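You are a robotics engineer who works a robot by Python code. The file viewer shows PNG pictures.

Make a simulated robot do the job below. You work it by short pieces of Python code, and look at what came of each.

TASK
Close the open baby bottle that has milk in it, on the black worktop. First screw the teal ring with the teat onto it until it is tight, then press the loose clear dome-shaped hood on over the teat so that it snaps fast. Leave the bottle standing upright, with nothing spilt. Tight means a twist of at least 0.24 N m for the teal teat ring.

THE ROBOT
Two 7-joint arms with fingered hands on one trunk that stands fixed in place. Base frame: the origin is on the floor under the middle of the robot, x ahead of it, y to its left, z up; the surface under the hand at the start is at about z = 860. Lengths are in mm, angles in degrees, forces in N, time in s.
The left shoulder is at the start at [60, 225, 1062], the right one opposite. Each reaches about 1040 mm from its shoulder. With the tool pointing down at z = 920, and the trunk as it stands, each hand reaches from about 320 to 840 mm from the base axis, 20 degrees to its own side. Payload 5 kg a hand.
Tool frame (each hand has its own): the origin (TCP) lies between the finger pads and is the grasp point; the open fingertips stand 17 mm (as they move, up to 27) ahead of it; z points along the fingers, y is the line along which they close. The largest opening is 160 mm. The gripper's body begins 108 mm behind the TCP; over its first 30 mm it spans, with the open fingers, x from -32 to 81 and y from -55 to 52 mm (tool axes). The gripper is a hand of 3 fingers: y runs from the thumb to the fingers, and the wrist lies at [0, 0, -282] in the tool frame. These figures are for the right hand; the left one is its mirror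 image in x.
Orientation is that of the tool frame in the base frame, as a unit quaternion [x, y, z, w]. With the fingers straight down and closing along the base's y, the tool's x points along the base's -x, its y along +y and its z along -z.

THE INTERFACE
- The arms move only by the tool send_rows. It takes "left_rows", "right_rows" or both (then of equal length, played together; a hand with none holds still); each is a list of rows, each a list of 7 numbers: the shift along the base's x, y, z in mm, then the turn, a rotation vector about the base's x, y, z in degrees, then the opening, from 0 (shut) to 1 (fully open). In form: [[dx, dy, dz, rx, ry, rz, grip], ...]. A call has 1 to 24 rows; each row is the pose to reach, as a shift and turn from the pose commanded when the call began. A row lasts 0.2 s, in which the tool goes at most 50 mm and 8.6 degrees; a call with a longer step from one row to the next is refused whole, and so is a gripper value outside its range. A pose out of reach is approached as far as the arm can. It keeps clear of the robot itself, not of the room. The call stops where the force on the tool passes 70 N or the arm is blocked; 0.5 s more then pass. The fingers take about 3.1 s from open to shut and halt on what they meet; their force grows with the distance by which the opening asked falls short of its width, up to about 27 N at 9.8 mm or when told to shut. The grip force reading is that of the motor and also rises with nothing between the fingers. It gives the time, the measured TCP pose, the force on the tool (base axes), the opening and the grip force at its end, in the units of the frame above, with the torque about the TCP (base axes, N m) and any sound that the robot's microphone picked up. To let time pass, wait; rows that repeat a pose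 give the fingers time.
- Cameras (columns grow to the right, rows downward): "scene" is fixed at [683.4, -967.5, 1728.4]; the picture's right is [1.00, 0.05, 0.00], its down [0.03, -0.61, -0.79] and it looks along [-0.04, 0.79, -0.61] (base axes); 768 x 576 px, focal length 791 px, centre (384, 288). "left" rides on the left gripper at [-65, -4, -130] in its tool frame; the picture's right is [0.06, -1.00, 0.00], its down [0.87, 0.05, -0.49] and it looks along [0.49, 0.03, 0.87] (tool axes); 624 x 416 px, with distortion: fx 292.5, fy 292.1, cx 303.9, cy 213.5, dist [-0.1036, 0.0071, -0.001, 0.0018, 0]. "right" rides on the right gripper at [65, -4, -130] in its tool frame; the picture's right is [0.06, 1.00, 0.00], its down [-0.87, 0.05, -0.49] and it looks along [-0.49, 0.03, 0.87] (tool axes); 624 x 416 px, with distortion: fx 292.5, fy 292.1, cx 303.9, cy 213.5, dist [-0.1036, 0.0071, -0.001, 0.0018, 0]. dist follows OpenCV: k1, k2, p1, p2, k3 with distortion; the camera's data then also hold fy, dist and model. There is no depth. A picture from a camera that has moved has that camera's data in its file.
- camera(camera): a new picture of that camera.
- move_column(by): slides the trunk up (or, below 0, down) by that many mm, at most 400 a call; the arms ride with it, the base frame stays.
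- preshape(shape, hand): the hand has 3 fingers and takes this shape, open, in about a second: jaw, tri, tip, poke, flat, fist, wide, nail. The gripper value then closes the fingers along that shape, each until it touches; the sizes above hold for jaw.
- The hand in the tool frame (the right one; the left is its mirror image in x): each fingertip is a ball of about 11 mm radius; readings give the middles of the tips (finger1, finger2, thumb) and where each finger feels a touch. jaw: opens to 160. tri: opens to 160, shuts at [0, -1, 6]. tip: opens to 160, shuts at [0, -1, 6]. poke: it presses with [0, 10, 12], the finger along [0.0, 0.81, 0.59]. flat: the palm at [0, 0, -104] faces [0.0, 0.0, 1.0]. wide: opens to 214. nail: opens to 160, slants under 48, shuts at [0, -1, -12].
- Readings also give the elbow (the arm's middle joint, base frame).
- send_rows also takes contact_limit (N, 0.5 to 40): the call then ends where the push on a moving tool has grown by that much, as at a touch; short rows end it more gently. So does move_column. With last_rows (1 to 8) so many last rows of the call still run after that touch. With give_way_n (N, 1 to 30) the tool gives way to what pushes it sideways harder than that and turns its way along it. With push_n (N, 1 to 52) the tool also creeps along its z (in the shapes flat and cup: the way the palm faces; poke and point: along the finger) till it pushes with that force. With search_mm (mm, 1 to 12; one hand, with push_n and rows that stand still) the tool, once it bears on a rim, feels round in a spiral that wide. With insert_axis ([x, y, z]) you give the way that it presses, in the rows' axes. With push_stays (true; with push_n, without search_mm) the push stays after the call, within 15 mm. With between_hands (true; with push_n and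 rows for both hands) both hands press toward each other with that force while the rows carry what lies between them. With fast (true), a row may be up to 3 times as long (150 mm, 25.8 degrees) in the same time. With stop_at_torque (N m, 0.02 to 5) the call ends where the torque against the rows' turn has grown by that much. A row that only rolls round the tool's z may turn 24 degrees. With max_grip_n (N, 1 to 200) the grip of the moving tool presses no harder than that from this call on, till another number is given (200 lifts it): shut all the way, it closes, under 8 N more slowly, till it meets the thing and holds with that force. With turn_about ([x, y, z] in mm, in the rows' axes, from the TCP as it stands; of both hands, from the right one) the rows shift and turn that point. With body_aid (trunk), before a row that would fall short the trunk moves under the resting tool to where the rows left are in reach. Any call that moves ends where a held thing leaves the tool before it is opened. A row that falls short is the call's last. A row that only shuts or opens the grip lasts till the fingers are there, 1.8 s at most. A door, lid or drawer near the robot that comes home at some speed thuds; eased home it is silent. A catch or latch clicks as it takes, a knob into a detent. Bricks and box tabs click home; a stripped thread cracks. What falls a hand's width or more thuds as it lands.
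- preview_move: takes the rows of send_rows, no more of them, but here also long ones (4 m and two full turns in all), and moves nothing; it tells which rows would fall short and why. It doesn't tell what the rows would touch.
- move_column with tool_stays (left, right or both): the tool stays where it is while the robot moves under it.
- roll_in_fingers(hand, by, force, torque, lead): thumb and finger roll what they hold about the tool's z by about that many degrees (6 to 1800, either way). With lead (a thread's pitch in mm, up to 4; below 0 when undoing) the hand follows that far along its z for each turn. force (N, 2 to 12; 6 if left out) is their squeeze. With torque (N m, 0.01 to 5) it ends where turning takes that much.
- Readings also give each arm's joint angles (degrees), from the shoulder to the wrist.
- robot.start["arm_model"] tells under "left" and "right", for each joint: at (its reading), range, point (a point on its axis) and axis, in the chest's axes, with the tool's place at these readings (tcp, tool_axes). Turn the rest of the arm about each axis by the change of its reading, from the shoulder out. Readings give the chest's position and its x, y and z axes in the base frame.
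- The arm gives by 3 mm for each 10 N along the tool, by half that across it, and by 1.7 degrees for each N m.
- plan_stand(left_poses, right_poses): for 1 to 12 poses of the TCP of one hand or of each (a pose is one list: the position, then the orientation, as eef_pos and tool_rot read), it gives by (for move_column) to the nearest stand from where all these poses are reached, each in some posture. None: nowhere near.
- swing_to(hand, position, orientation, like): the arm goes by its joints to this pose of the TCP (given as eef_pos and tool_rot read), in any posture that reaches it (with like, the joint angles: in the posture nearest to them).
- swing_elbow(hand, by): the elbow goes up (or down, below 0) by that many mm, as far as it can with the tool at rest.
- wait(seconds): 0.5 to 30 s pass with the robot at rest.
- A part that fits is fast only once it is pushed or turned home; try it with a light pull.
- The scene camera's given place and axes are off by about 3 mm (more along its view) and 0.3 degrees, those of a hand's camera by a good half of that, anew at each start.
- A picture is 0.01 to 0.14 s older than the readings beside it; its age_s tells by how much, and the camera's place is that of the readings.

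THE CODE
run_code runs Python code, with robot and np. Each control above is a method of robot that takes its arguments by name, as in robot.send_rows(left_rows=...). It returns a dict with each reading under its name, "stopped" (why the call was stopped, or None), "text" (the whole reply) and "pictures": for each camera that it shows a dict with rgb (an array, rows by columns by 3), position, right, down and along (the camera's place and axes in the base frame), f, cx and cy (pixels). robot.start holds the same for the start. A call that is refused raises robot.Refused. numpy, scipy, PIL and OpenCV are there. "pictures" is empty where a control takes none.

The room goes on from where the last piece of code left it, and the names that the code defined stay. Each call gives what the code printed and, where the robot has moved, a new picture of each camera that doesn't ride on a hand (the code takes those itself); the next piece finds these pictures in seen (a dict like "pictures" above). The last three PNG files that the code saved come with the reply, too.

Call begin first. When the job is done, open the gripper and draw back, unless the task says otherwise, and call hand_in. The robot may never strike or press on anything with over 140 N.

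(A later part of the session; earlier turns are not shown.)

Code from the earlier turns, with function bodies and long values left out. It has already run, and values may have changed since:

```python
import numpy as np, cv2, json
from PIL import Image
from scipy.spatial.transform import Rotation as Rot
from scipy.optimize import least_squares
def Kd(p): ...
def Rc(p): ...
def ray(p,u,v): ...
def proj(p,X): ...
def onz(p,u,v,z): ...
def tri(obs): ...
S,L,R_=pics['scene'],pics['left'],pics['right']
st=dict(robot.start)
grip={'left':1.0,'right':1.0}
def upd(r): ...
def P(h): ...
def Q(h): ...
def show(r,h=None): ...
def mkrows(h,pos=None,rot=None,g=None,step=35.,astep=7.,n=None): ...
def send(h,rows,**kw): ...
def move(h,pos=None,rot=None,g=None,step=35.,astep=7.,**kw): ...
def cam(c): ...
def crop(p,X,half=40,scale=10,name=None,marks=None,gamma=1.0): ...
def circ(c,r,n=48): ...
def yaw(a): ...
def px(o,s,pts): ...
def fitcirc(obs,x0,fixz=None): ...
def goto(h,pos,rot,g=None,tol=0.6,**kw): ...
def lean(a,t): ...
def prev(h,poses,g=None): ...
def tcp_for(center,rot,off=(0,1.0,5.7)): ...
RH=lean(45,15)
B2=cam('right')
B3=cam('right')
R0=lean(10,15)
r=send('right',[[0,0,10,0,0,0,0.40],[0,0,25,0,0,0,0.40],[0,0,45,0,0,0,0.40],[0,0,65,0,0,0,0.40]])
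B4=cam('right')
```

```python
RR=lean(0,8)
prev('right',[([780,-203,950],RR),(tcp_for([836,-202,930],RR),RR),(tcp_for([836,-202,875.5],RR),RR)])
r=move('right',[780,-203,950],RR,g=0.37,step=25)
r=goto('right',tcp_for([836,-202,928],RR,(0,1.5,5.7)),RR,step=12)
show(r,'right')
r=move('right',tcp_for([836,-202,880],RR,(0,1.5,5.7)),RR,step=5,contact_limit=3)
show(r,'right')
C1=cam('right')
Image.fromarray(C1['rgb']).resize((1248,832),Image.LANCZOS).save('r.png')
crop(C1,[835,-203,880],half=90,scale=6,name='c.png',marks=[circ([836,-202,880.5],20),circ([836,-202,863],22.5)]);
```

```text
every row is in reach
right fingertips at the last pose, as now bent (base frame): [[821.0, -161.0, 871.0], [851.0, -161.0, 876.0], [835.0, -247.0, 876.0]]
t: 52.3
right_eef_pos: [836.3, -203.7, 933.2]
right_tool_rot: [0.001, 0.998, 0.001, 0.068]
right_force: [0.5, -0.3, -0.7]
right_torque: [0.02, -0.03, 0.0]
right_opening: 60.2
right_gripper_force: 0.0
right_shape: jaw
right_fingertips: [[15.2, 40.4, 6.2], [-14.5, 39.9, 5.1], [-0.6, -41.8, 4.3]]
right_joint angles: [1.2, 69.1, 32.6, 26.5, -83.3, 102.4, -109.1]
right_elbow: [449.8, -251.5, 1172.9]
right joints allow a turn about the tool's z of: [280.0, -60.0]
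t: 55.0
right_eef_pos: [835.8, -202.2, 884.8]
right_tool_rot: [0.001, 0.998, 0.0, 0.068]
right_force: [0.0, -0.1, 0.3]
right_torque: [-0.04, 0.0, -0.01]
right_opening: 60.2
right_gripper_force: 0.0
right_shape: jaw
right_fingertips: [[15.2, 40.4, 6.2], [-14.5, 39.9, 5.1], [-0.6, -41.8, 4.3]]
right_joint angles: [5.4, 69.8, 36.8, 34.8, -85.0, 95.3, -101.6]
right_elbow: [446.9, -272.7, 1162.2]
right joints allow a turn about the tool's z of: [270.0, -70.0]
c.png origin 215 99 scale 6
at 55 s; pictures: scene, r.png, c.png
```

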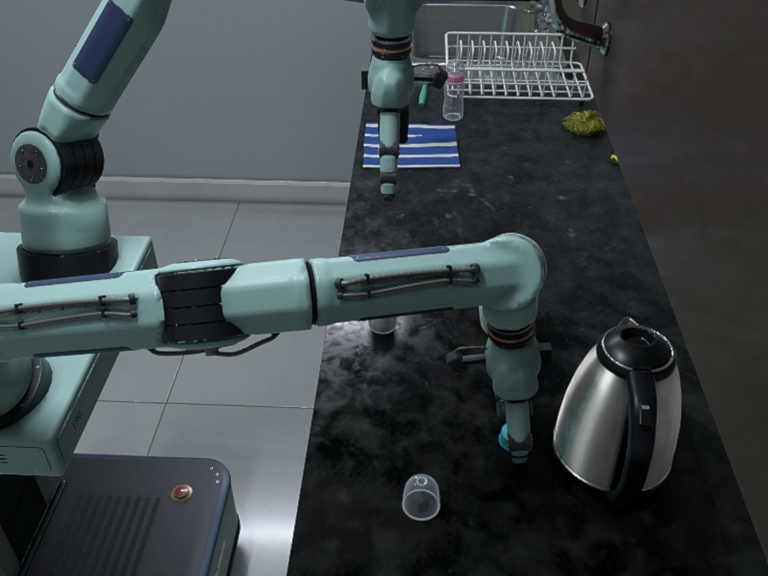

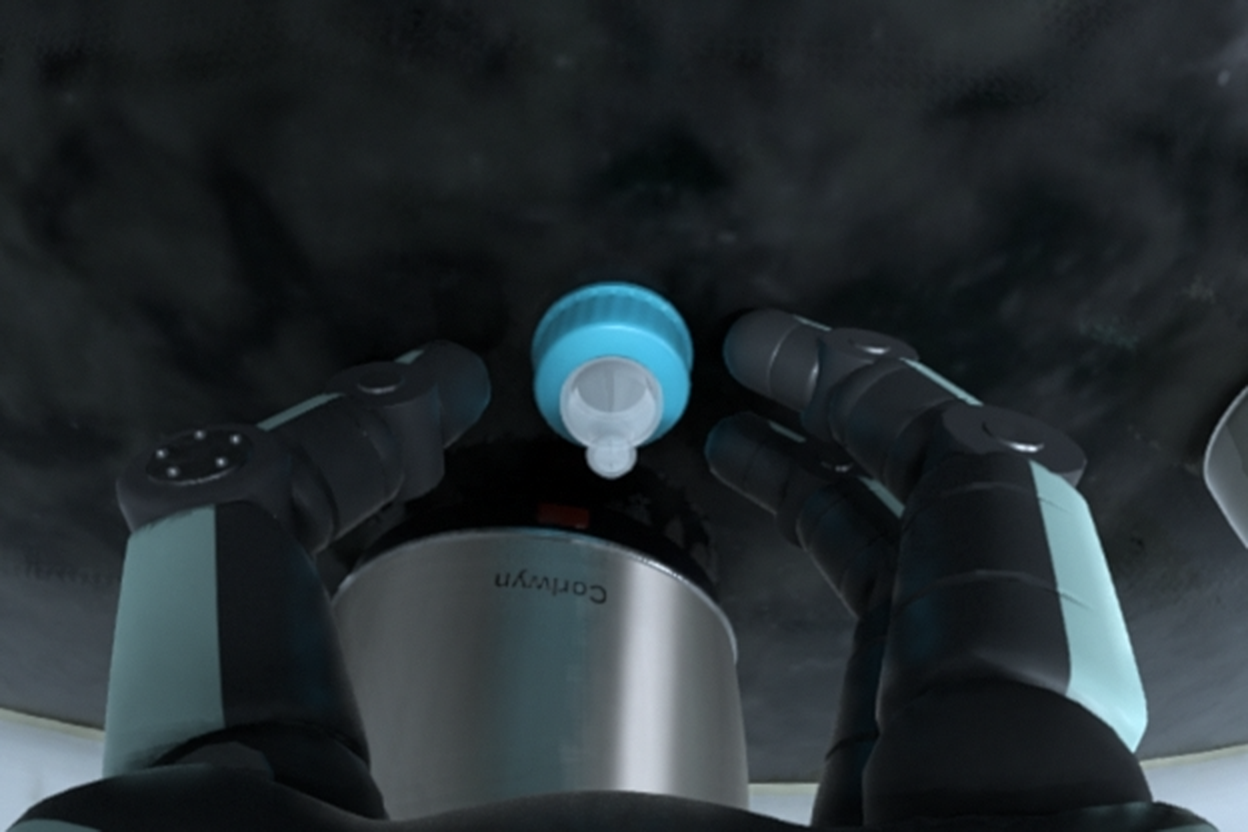

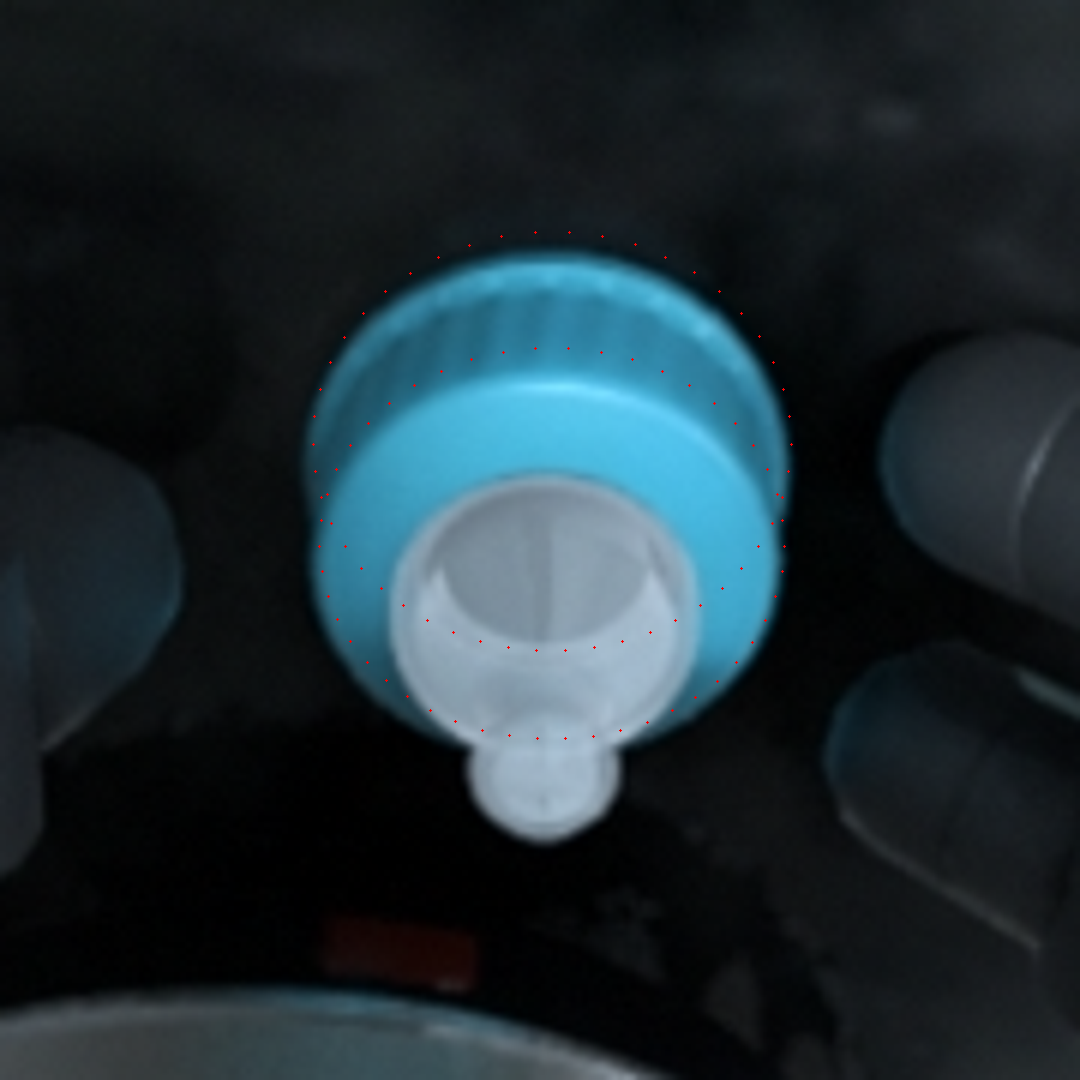

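```python
def tips(h): return P(h)+Q(h).apply(np.array(st[h+'_fingertips']))
print(proj(C1,tips('right'))*2)
r=goto('right',[836.3,-203.3,882.0],RR,step=2)
print(P('right'),tips('right'))
r=send('right',[[0,0,0,0,0,0,0.0]]*3,max_grip_n=7)
show(r,'right')
r=send('right',[[-1,0,4,0,0,0,0.0],[-3,0,9,0,0,0,0.0],[-8,0,15,0,0,0,0.0],[-20,0,22,0,0,0,0.0]])
show(r,'right')
C2=cam('right')
Image.fromarray(C2['rgb']).resize((1248,832),Image.LANCZOS).save('r.png')
```

```text
[[775.08 336.6 ]
 [752.81 439.22]
 [451.09 377.69]]
[ 836.7 -201.8  883.2] [[ 822.26 -161.53  874.74]
 [ 851.54 -161.84  879.86]
 [ 838.11 -243.62  879.29]]
t: 59.1
right_eef_pos: [836.9, -202.3, 882.7]
right_tool_rot: [-0.003, 0.998, -0.002, 0.069]
right_force: [0.1, -0.1, 0.4]
right_mean force: [0.03, 0.2, 0.13]
right_torque: [0.0, -0.01, 0.0]
right_opening: 33.3
right_gripper_force: 4.8
right_shape: jaw
right_fingertips: [[15.4, 28.7, 5.9], [-15.3, 25.1, 7.1], [-0.2, -28.8, 4.6]]
right_touch: [[13.3, 19.7, 6.8], [-9.7, 16.8, 6.4], [2.5, -19.3, 5.3]]
right_joint angles: [4.9, 70.5, 36.3, 33.6, -84.9, 95.4, -102.5]
right_elbow: [448.6, -271.5, 1154.2]
right joints allow a turn about the tool's z of: [270.0, -70.0]
t: 60.4
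right_eef_pos: [816.4, -203.4, 906.0]
right_tool_rot: [-0.002, 0.998, -0.001, 0.069]
right_force: [-0.5, 0.6, -0.5]
right_torque: [0.02, -0.02, -0.01]
right_opening: 31.9
right_gripper_force: 4.9
right_shape: jaw
right_fingertips: [[15.4, 28.3, 5.6], [-14.7, 24.2, 7.4], [-0.2, -28.8, 4.6]]
right_touch: [[13.0, 19.7, 7.4], [-9.7, 15.6, 5.7], [1.5, -20.1, 5.0]]
right_joint angles: [7.6, 64.4, 37.2, 44.8, -83.8, 93.2, -96.7]
right_elbow: [435.5, -299.6, 1190.3]
right joints allow a turn about the tool's z of: [270.0, -70.0]
at 60 s; pictures: scene, r.png
```

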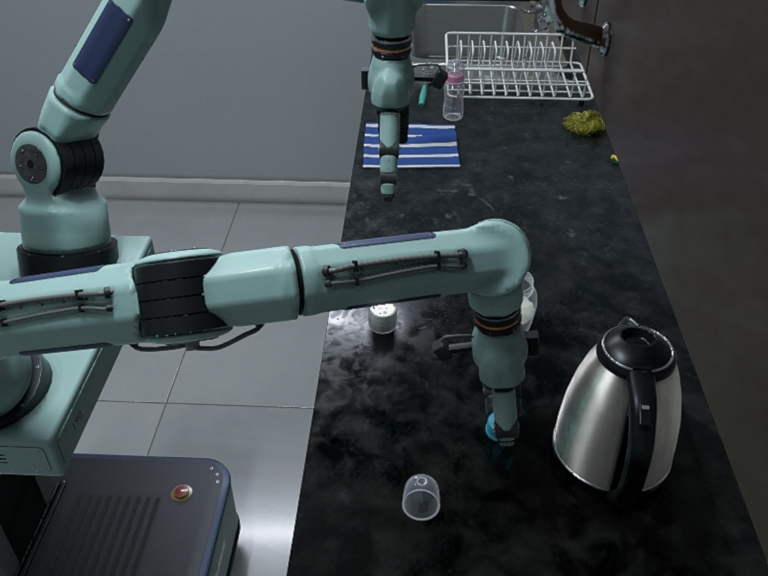

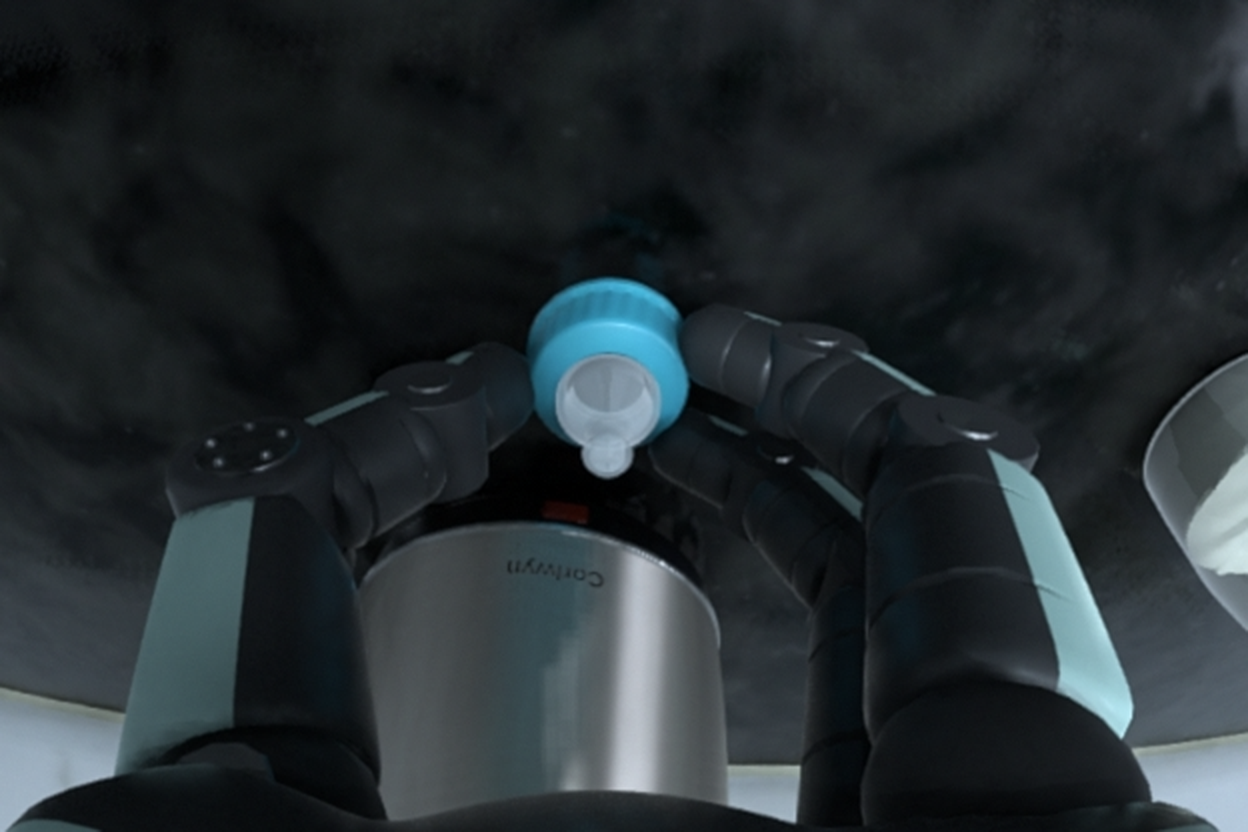

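```python
def circle3(T):
    T=np.array(T)[:,:2]; A=2*(T[1:]-T[0]); b=(T[1:]**2).sum(1)-(T[0]**2).sum(); c=np.linalg.solve(A,b); return c,np.linalg.norm(T[0]-c)
print(circle3(st['right_fingertips']))
r=move('right',[690,-170,902],RR,step=20)
r=goto('right',[690,-170,889],RR,step=8)
r=send('right',[[0,0,-1*(i+1),0,0,0,0.0] for i in range(10)],contact_limit=1.5)
show(r,'right')
RING,rr=circle3(tips('right')); print(RING,rr)
r=send('right',[[0,0,1,0,0,0,0.37]]*2)
r=goto('right',[RING[0],RING[1]-1.3,890],yaw(0),astep=3)
show(r,'right')
C3=cam('right')
crop(C3,[RING[0],RING[1],880],half=90,scale=6,name='c.png',marks=[circ([*RING,880.5],20),circ([*RING,863],22.5)]);
```

```text
(array([3.82, 0.78]), np.float64(29.85475050139687))
STOPPED stopped in row 9 (right hand): the force on the tool changed by as much as was asked; the commanded pose now lies on the row's line, as far along as the tool got
t: 66.9
right_eef_pos: [689.7, -170.9, 882.0]
right_tool_rot: [-0.002, 0.997, -0.001, 0.073]
right_force: [0.9, -0.1, 0.7]
right_torque: [0.05, 0.03, 0.0]
right_opening: 32.9
right_gripper_force: 4.9
right_shape: jaw
right_fingertips: [[15.4, 28.3, 5.6], [-14.7, 24.2, 7.4], [-0.2, -28.8, 4.6]]
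right_touch: [[12.9, 19.8, 7.3], [-12.0, 17.2, 5.9], [1.7, -18.4, 4.8]]
right_joint angles: [19.1, 50.6, 44.3, 87.7, -84.4, 77.1, -66.1]
right_elbow: [379.4, -379.6, 1254.3]
right joints allow a turn about the tool's z of: [240.0, -100.0]
stopped in row 9 (right hand): the force on the tool changed by as much as was asked; the commanded pose now lies on the row's line, as far along as the tool got
[ 686.83 -170.13] 29.82754421522212
t: 69.5
right_eef_pos: [687.4, -171.3, 890.0]
right_tool_rot: [0.002, 1.0, 0.001, -0.002]
right_force: [-0.2, -0.4, 0.7]
right_torque: [0.0, 0.03, -0.04]
right_opening: 58.2
right_gripper_force: 0.1
right_shape: jaw
right_fingertips: [[15.3, 40.2, 5.7], [-15.3, 39.9, 7.4], [0.2, -39.9, 5.1]]
right_joint angles: [15.2, 53.3, 41.5, 77.2, -80.3, 88.9, -78.2]
right_elbow: [392.7, -360.4, 1244.4]
right joints allow a turn about the tool's z of: [360.0, -90.0]
c.png origin 218 100 scale 6
at 70 s; pictures: scene, c.png
```

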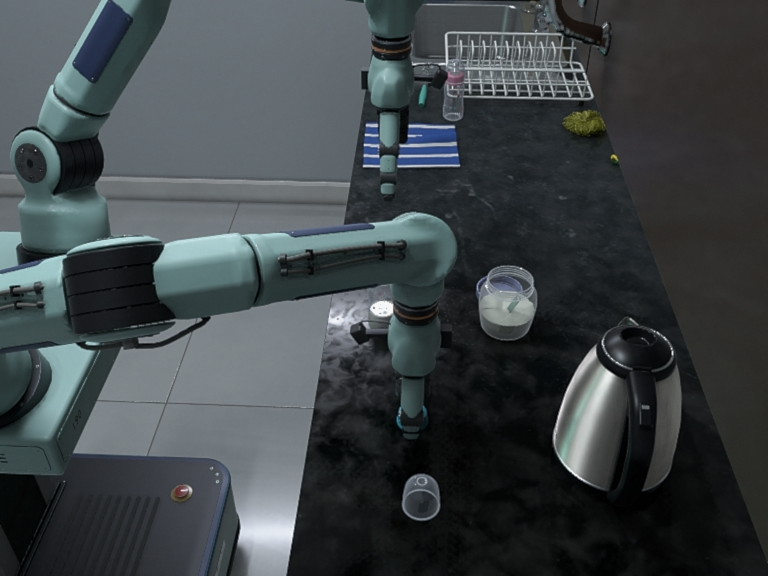

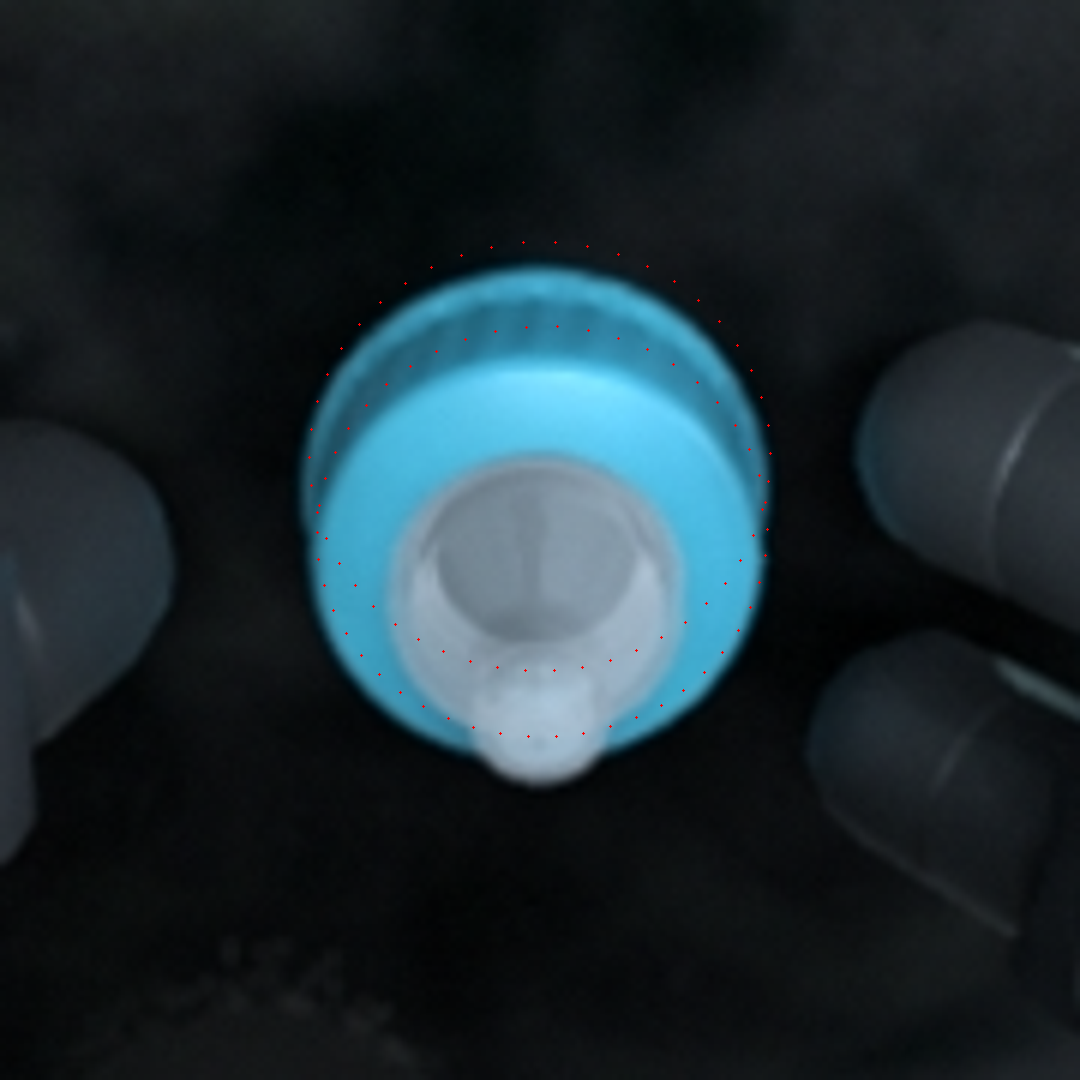

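```python
def roll_to(h,pos,a_from,a_to,g=None):
    # turn about base z in rows that only roll, then settle on the pose
    d=a_to-a_from; n=int(np.ceil(abs(d)/15.)); g=grip[h] if g is None else g
    if n: send(h,[[0,0,0,0,0,d*(i+1)/n,g] for i in range(n)])
    return goto(h,pos,yaw(a_to))
cal=[]
goto('right',[688,-170,900],yaw(0)); cal.append((cam('right'),P('right'),Q('right')))
for a0,a1 in [(0,-90),(-90,-180)]:
    r=roll_to('right',[688,-170,900],a0,a1); cal.append((cam('right'),P('right'),Q('right'))); print(P('right'),st['right_joint angles'])
goto('right',[688,-170,975],yaw(-180)); cal.append((cam('right'),P('right'),Q('right')))
for a0,a1 in [(-180,-90),(-90,0)]:
    r=roll_to('right',[688,-170,975],a0,a1); cal.append((cam('right'),P('right'),Q('right'))); print(P('right'),st['right_joint angles'])
ims=[crop(c[0],[688,-170,875],half=55,scale=4) for c in cal]
Image.fromarray(np.vstack([np.hstack(ims[:3]),np.hstack(ims[3:])])).save('c.png')
```

```text
[ 687.2 -168.7  899. ] [12.5, 51.4, 37.3, 76.8, -76.0, 87.4, 10.6]
[ 686.2 -169.9  899.8] [9.2, 49.7, 30.7, 76.4, -69.5, 84.2, 98.7]
[ 688.3 -170.3  974.9] [8.8, 46.8, 36.2, 71.1, -74.4, 96.2, 3.0]
[ 688.  -170.3  974.6] [11.6, 48.7, 42.0, 71.1, -79.7, 99.2, -86.2]
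None origin 252 127 scale 4
None origin 252 126 scale 4
None origin 250 122 scale 4
None origin 248 87 scale 4
None origin 249 86 scale 4
None origin 251 89 scale 4
at 85 s; pictures: scene, c.png
```

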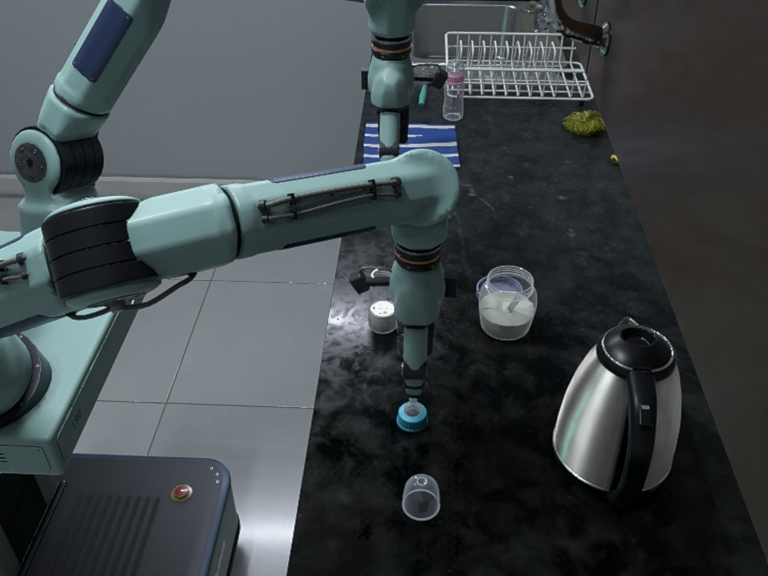

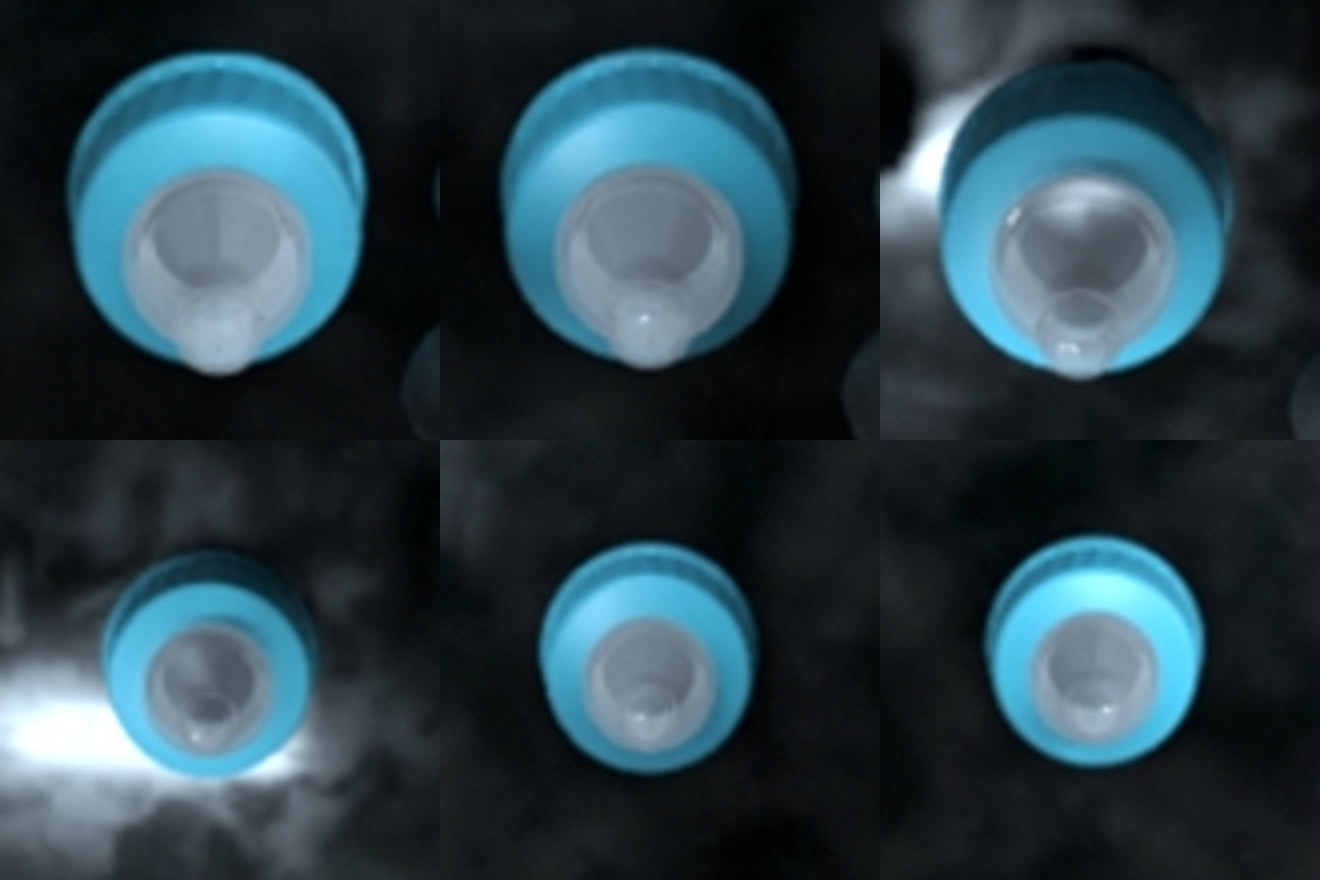

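```python
from scipy.ndimage import map_coordinates
def bulb(p,X):
    u,v=proj(p,X)[0]; im=p['rgb'].astype(float)
    sat=(im[...,2]-im[...,0])/(im[...,2]+10)
    d=np.linalg.norm(np.array(X)-p['position']); r0=13*292/d
    for it in range(3):
        pts=[]
        for a in np.radians(np.r_[np.arange(-235,56,6)]):
            rs=np.arange(0.65*r0,1.35*r0,0.1)
            s=map_coordinates(sat,[v+rs*np.sin(a),u+rs*np.cos(a)],order=1)
            g=np.convolve(np.gradient(s),np.ones(9)/9,'same'); k=np.argmax(g)
            pts.append((u+rs[k]*np.cos(a),v+rs[k]*np.sin(a)))
        pts=np.array(pts)
        s=least_squares(lambda x:np.hypot(*(pts-x[:2]).T)-x[2],[u,v,r0],loss='soft_l1',f_scale=0.4); u,v=s.x[:2]
    return u,v,s.x[2],np.std(s.fun)
obs=[]
for p,pos,q in cal:
    b=bulb(p,[688,-170,886]); X=onz(p,b[0],b[1],886); obs.append(b[:2]); print(np.array(b),X,q.inv().apply(X-pos), q.inv().apply(p['position']-pos))
def fixcam(p,x):
    q=dict(p); Rm=Rc(p); q['position']=p['position']+Rm.T@x[:3]
    Rn=(Rm.T@Rot.from_rotvec(x[3:6],degrees=True).as_matrix()).T
    q['right'],q['down'],q['along']=Rn; return q
def res(x):
    o=[]
    for (p,_,_),b in zip(cal,obs): o+=list((proj(fixcam(p,x[3:]),x[:3])[0]-b)/0.6)
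    return o+list(x[3:6]/1.7)+list(x[6:9]/0.17)+[(x[2]-886)/2]
s=least_squares(res,[688,-170,886,0,0,0,0,0,0]); print(s.x,np.array(s.fun)); CR=s.x[3:]
```

```text
[305.91 192.08  23.53   0.44] [ 689.35 -170.5   886.  ] [-2.09  0.58 13.21] [  65.46   -4.5  -130.77]
[303.98 190.21  23.52   0.48] [ 686.22 -170.65  886.  ] [-1.93 -0.97 13.  ] [  65.43   -5.1  -132.89]
[300.45 188.09  23.35   0.98] [ 685.62 -167.93  886.  ] [-0.49 -1.92 13.81] [  65.52   -3.66 -131.98]
[300.38 148.59  15.87   0.44] [ 685.46 -168.    886.  ] [-2.82 -2.69 89.69] [  64.77   -4.01 -132.28]
[300.99 147.06  16.66   0.22] [ 685.76 -171.6   886.  ] [-1.43 -2.92 88.89] [  64.89   -4.24 -132.73]
[304.   148.63  16.29   0.22] [ 689.05 -171.48  886.  ] [-1.23 -1.18 88.6 ] [  65.56   -5.13 -132.57]
[ 687.43 -169.34  886.02    1.09   -1.19   -0.7     0.08    0.12    0.06] [-0.53 -0.61 -0.49  1.13  0.21 -0.2  -0.37 -0.3   0.41 -0.87  1.29  0.54
  0.64 -0.7  -0.41  0.49  0.73  0.36  0.01]
at 85 s; pictures: none, as the robot has not moved
```

```python
RING=np.array([687.4,-169.3])
def side(phi,pitch):
    f,p=np.radians([phi,pitch])
    z=np.array([np.cos(f)*np.cos(p),np.sin(f)*np.cos(p),-np.sin(p)])
    y=np.array([-np.sin(f),np.cos(f),0]); x=np.cross(y,z)
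    return Rot.from_matrix(np.c_[x,y,z])
print(side(0,0).as_matrix())
for phi,pi in [(0,0),(-20,3),(-35,5),(-50,8)]:
    Rs=side(phi,pi); print('---',phi,pi)
    g=tcp_for([632,43,906],Rs,(0,0,5.6))
    print(robot.plan_stand(left_poses=[list(map(float,np.r_[g,Rs.as_quat()])),list(map(float,np.r_[g-Rs.apply([0,0,70]),Rs.as_quat()]))])['text'])
    prev('left',[(g-Rs.apply([0,0,70])+[0,60,130],Rs),(g-Rs.apply([0,0,70]),Rs),(g,Rs)])
```

```text
[[ 0.  0.  1.]
 [ 0.  1.  0.]
 [-1.  0.  0.]]
--- 0 0
by: 0.0
left hand would fall short: row 1, 2, 3 (row 1: joint 4, 5, 7 at its end (1 is at the shoulder); short by 33.0 mm and 22.0 degrees; another posture of the arm reaches the last pose; with body_aid the robot looks for a place from which the rows are in reach)
left fingertips at the last pose, as now bent (base frame): [[632.0, 135.0, 922.0], [632.0, 135.0, 892.0], [631.0, -48.0, 907.0]]
--- -20 3
by: 100.0
left hand would fall short: row 1, 2, 3 (row 1: joint 4 at its end (1 is at the shoulder); short by 27.0 mm and 21.0 degrees; another posture of the arm reaches the last pose; with body_aid the robot looks for a place from which the rows are in reach)
left fingertips at the last pose, as now bent (base frame): [[664.0, 129.0, 922.0], [662.0, 129.0, 892.0], [599.0, -42.0, 907.0]]
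--- -35 5
by: 0.0
left hand would fall short: row 2 (row 2: joint 4 at its end (1 is at the shoulder); short by 143.0 mm and 0.0 degrees; another posture of the arm reaches the last pose; with body_aid the robot looks for a place from which the rows are in reach)
left fingertips at the last pose, as now bent (base frame): [[685.0, 117.0, 922.0], [683.0, 119.0, 892.0], [578.0, -31.0, 907.0]]
--- -50 8
by: 0.0
every row is in reach
left fingertips at the last pose, as now bent (base frame): [[703.0, 100.0, 922.0], [700.0, 104.0, 892.0], [561.0, -15.0, 907.0]]
at 85 s; pictures: scene
```

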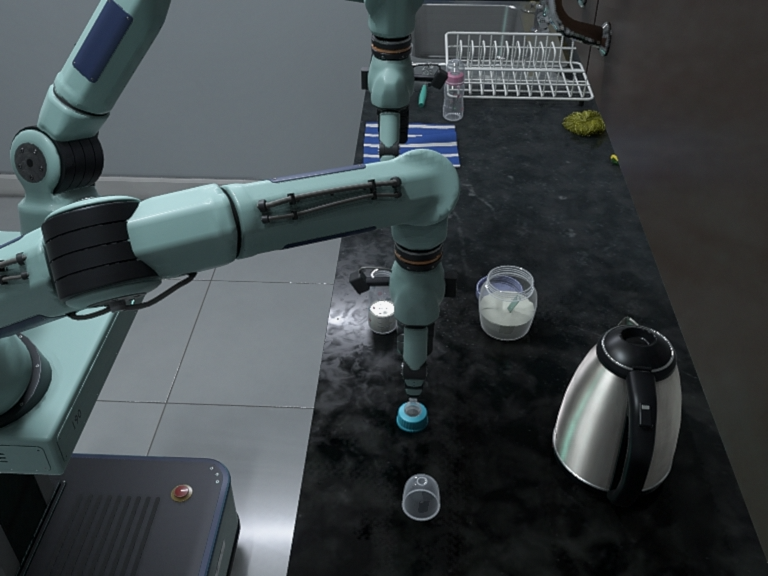

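```python
RL=side(-50,8)
gL=tcp_for([632,43,906],RL,(0,0,5.6))
pre=gL-RL.apply([0,0,75])
r=move('left',pre+[10,50,130],RL,astep=6)
show(r,'left')
L1=cam('left')
Image.fromarray(L1['rgb']).resize((1248,832),Image.LANCZOS).save('l.png')
prev('left',[(pre+[0,0,40],RL),(pre,RL),(gL,RL)])
```

```text
t: 89.5
left_eef_pos: [591.3, 156.5, 1049.3]
left_tool_rot: [0.32, 0.682, -0.278, 0.596]
left_force: [-0.6, 0.7, -0.1]
left_torque: [0.0, 0.01, -0.04]
left_opening: 159.7
left_gripper_force: 0.0
left_shape: jaw
left_fingertips: [[-14.7, 90.7, 5.6], [15.3, 90.8, 6.1], [-0.7, -92.2, 5.0]]
left_joint angles: [50.9, 23.5, 35.9, 132.1, 82.8, 53.4, -90.1]
left_elbow: [196.0, 470.1, 1353.6]
left joints allow a turn about the tool's z of: [80.0, -260.0]
every row is in reach
left fingertips at the last pose, as now bent (base frame): [[702.0, 98.0, 920.0], [699.0, 101.0, 890.0], [560.0, -18.0, 905.0]]
at 89 s; pictures: scene, l.png
```

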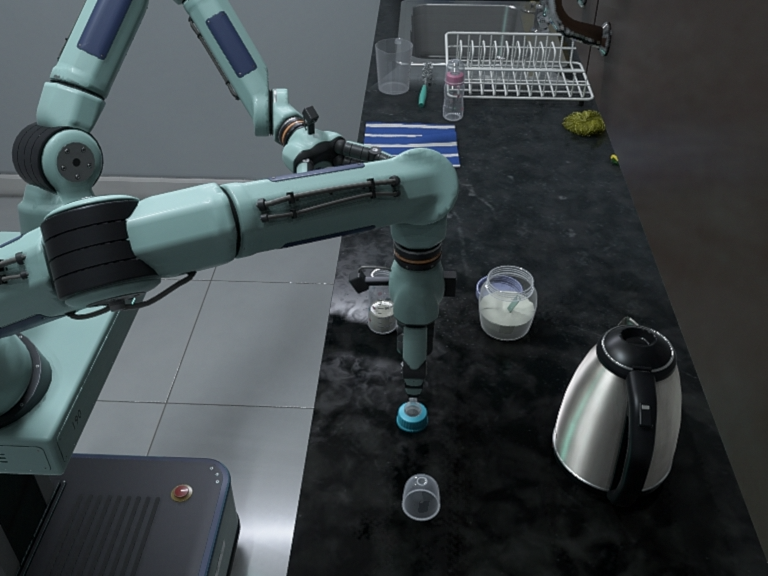

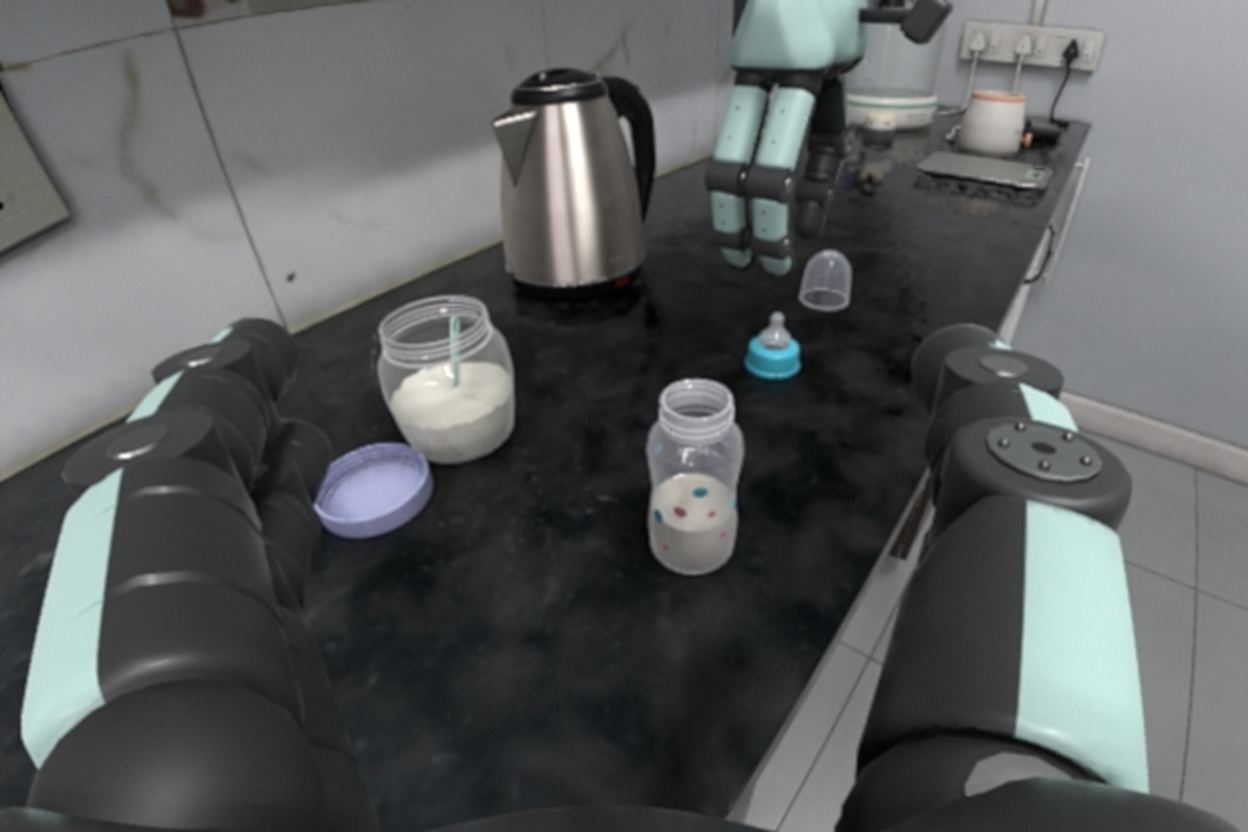

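```python
r=move('left',pre+[-5,8,45],RL,g=0.6,step=20)
r=move('left',pre+[-5,8,6],RL,step=5,contact_limit=4)
show(r,'left')
L2=cam('left')
Image.fromarray(L2['rgb']).resize((1248,832),Image.LANCZOS).save('l.png')
r=move('right',[670,-120,1030],yaw(0),step=20)
r=goto('right',[632,43,1015],yaw(0),step=20)
show(r,'right')
D1=fixcam(cam('right'),CR)
Image.fromarray(D1['rgb']).resize((1248,832),Image.LANCZOS).save('r.png')
crop(D1,[632,43,945],half=70,scale=8,name='c.png',marks=[circ([632,43,963],18),circ([632,43,862],23)]);
```

```text
t: 92.9
left_eef_pos: [575.5, 111.3, 922.5]
left_tool_rot: [0.316, 0.686, -0.276, 0.595]
left_force: [0.5, 0.6, 0.9]
left_torque: [0.01, -0.03, 0.01]
left_opening: 96.1
left_gripper_force: 0.1
left_shape: jaw
left_fingertips: [[-14.4, 58.4, 6.5], [15.1, 58.7, 6.8], [-0.7, -60.7, 5.2]]
left_joint angles: [47.8, 44.1, 30.8, 134.9, 95.7, 53.1, -120.2]
left_elbow: [279.8, 516.5, 1238.2]
left joints allow a turn about the tool's z of: [50.0, -350.0]
t: 97.6
right_eef_pos: [630.4, 42.2, 1015.5]
right_tool_rot: [0.002, 1.0, -0.002, 0.001]
right_force: [-0.2, 0.9, -0.4]
right_torque: [0.03, -0.03, 0.0]
right_opening: 58.2
right_gripper_force: 0.1
right_shape: jaw
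right_fingertips: [[15.3, 40.2, 5.7], [-15.3, 39.9, 7.4], [0.2, -39.9, 5.1]]
right_joint angles: [-9.3, 54.1, 42.4, 67.3, -81.4, 105.3, -70.1]
right_elbow: [392.9, -220.8, 1291.2]
right joints allow a turn about the tool's z of: [250.0, -100.0]
c.png origin 233 89 scale 8
at 98 s; pictures: scene, l.png, r.png, c.png
```

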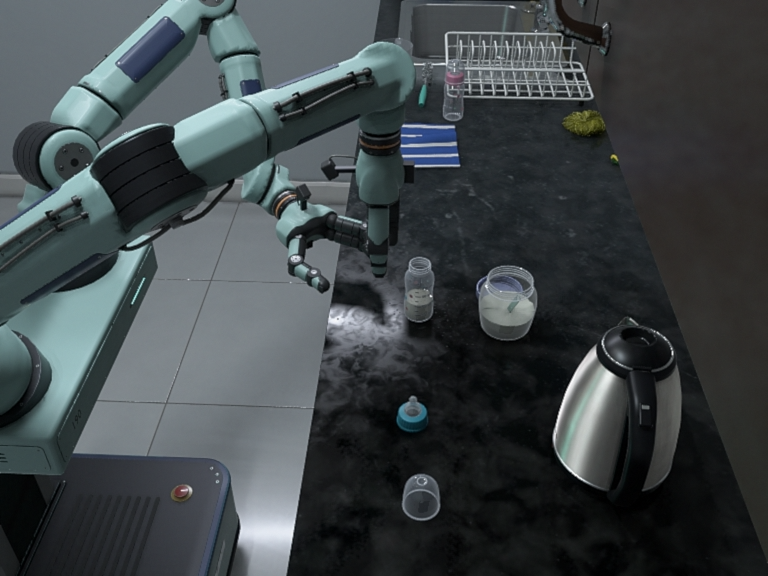

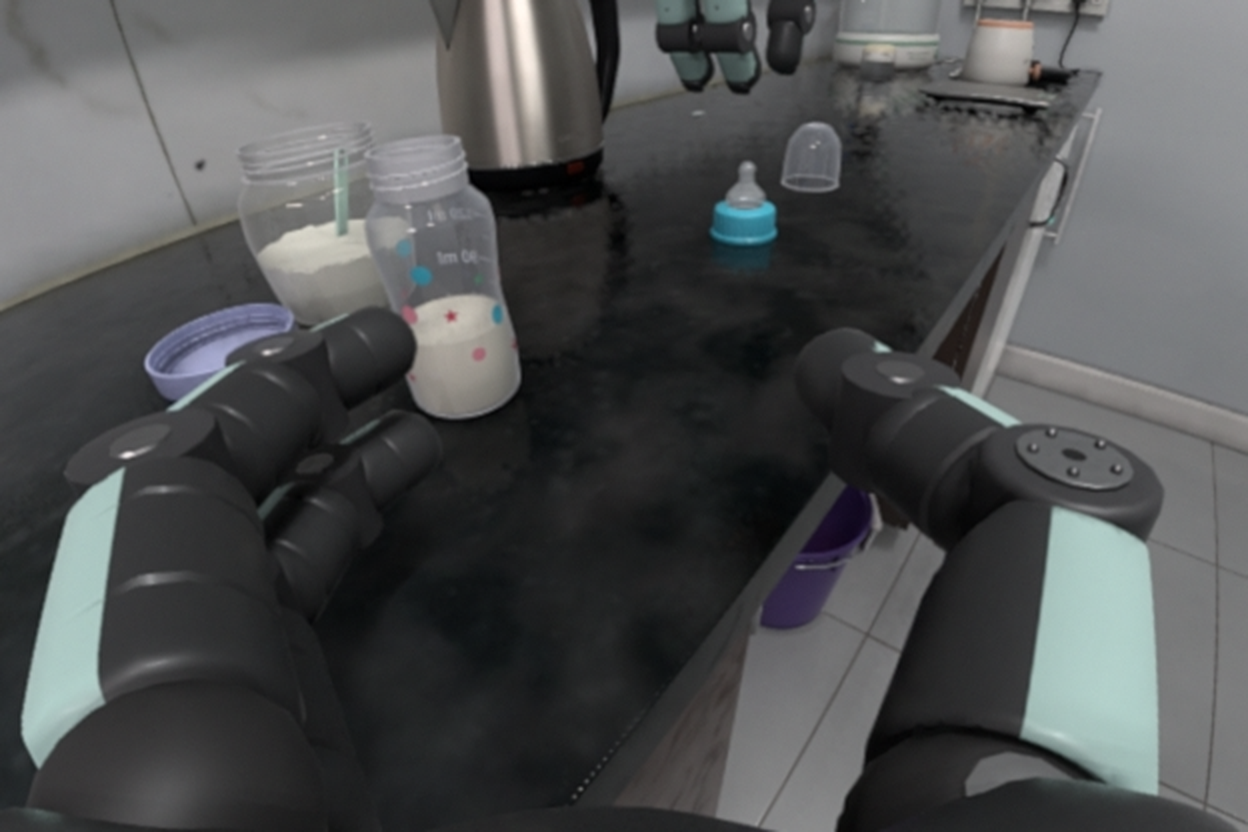

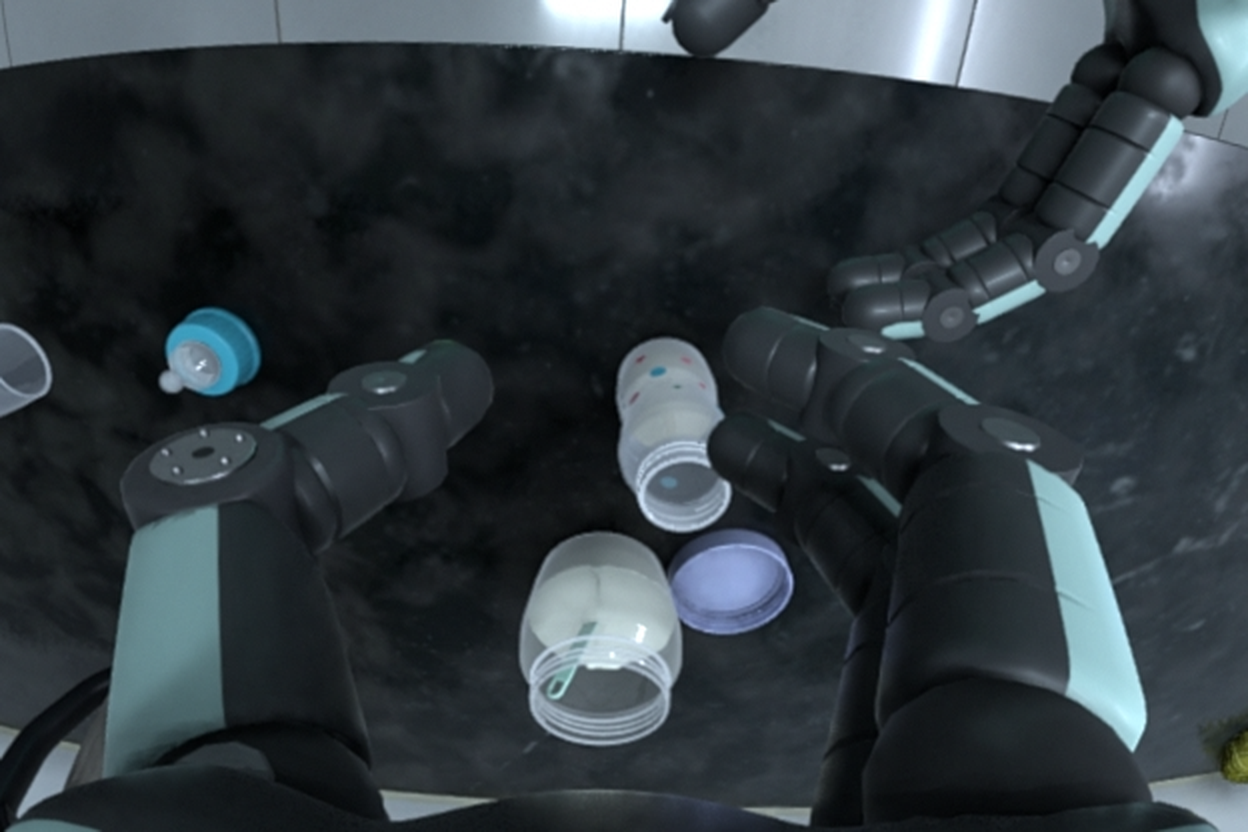

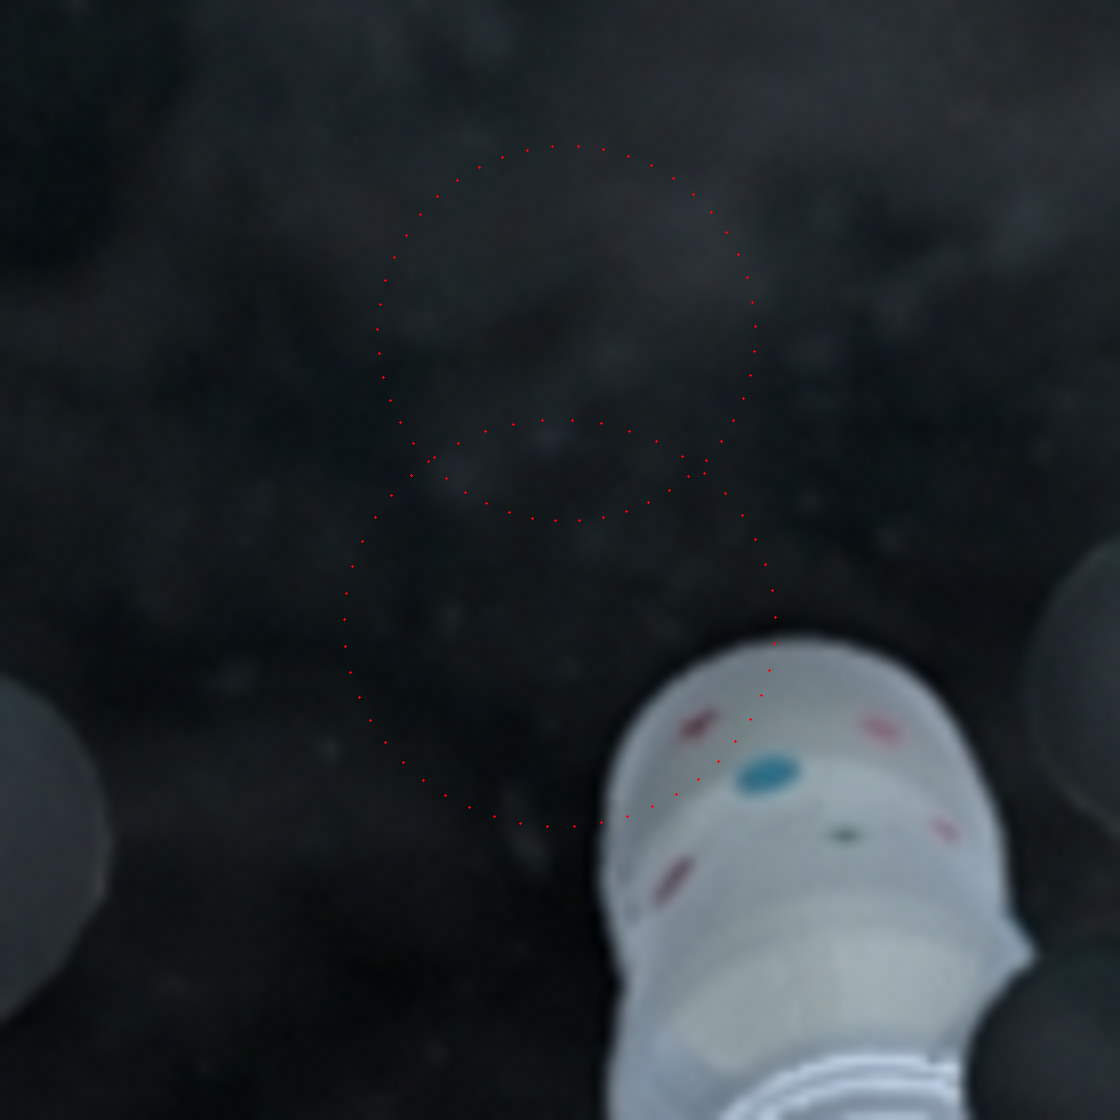

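```python
S2=cam('scene'); L3=cam('left')
print('before (L1)',onz(L1,697/2,402/2,963))
print('mouth',tri([(D1,685/2,494/2),(L2,414/2,152/2),(S2,420,264)]))
print('lid',onz(D1,731/2,588/2,875),onz(D1,670/2,582/2,875),onz(L1,374/2,482/2,875))
print('jar',onz(D1,600/2,702/2,950))
X=onz(D1,685/2,494/2,963); print(X)
r=goto('right',[X[0],X[1],1010],yaw(0),step=20)
D2=fixcam(cam('right'),CR)
crop(D2,[X[0],X[1],945],half=60,scale=8,name='c.png',marks=[circ([X[0],X[1],963],17),circ([X[0],X[1],862],23)]);
crop(L3,[X[0],X[1],915],half=90,scale=6,name='l.png',marks=[circ([X[0],X[1],963],17),circ([X[0],X[1],862],23)]);
a=crop(S,[690,60,900],half=100,scale=4); b=crop(S2,[690,60,900],half=100,scale=4); Image.fromarray(np.hstack([a,b])).save('s.png')
```

```text
before (L1) [633.04  43.62 963.  ]
mouth (array([689.62,  77.57, 965.45]), [3.3, 1.7, 3.3])
lid [831.15 134.74 875.  ] [827.87  94.82 875.  ] [825.66 135.61 875.  ]
jar [848.04  52.27 950.  ]
[695.35  77.8  963.  ]
c.png origin 241 97 scale 8
l.png origin 127 47 scale 6
None origin 321 201 scale 4
None origin 321 201 scale 4
at 100 s; pictures: scene, c.png, l.png, s.png
```

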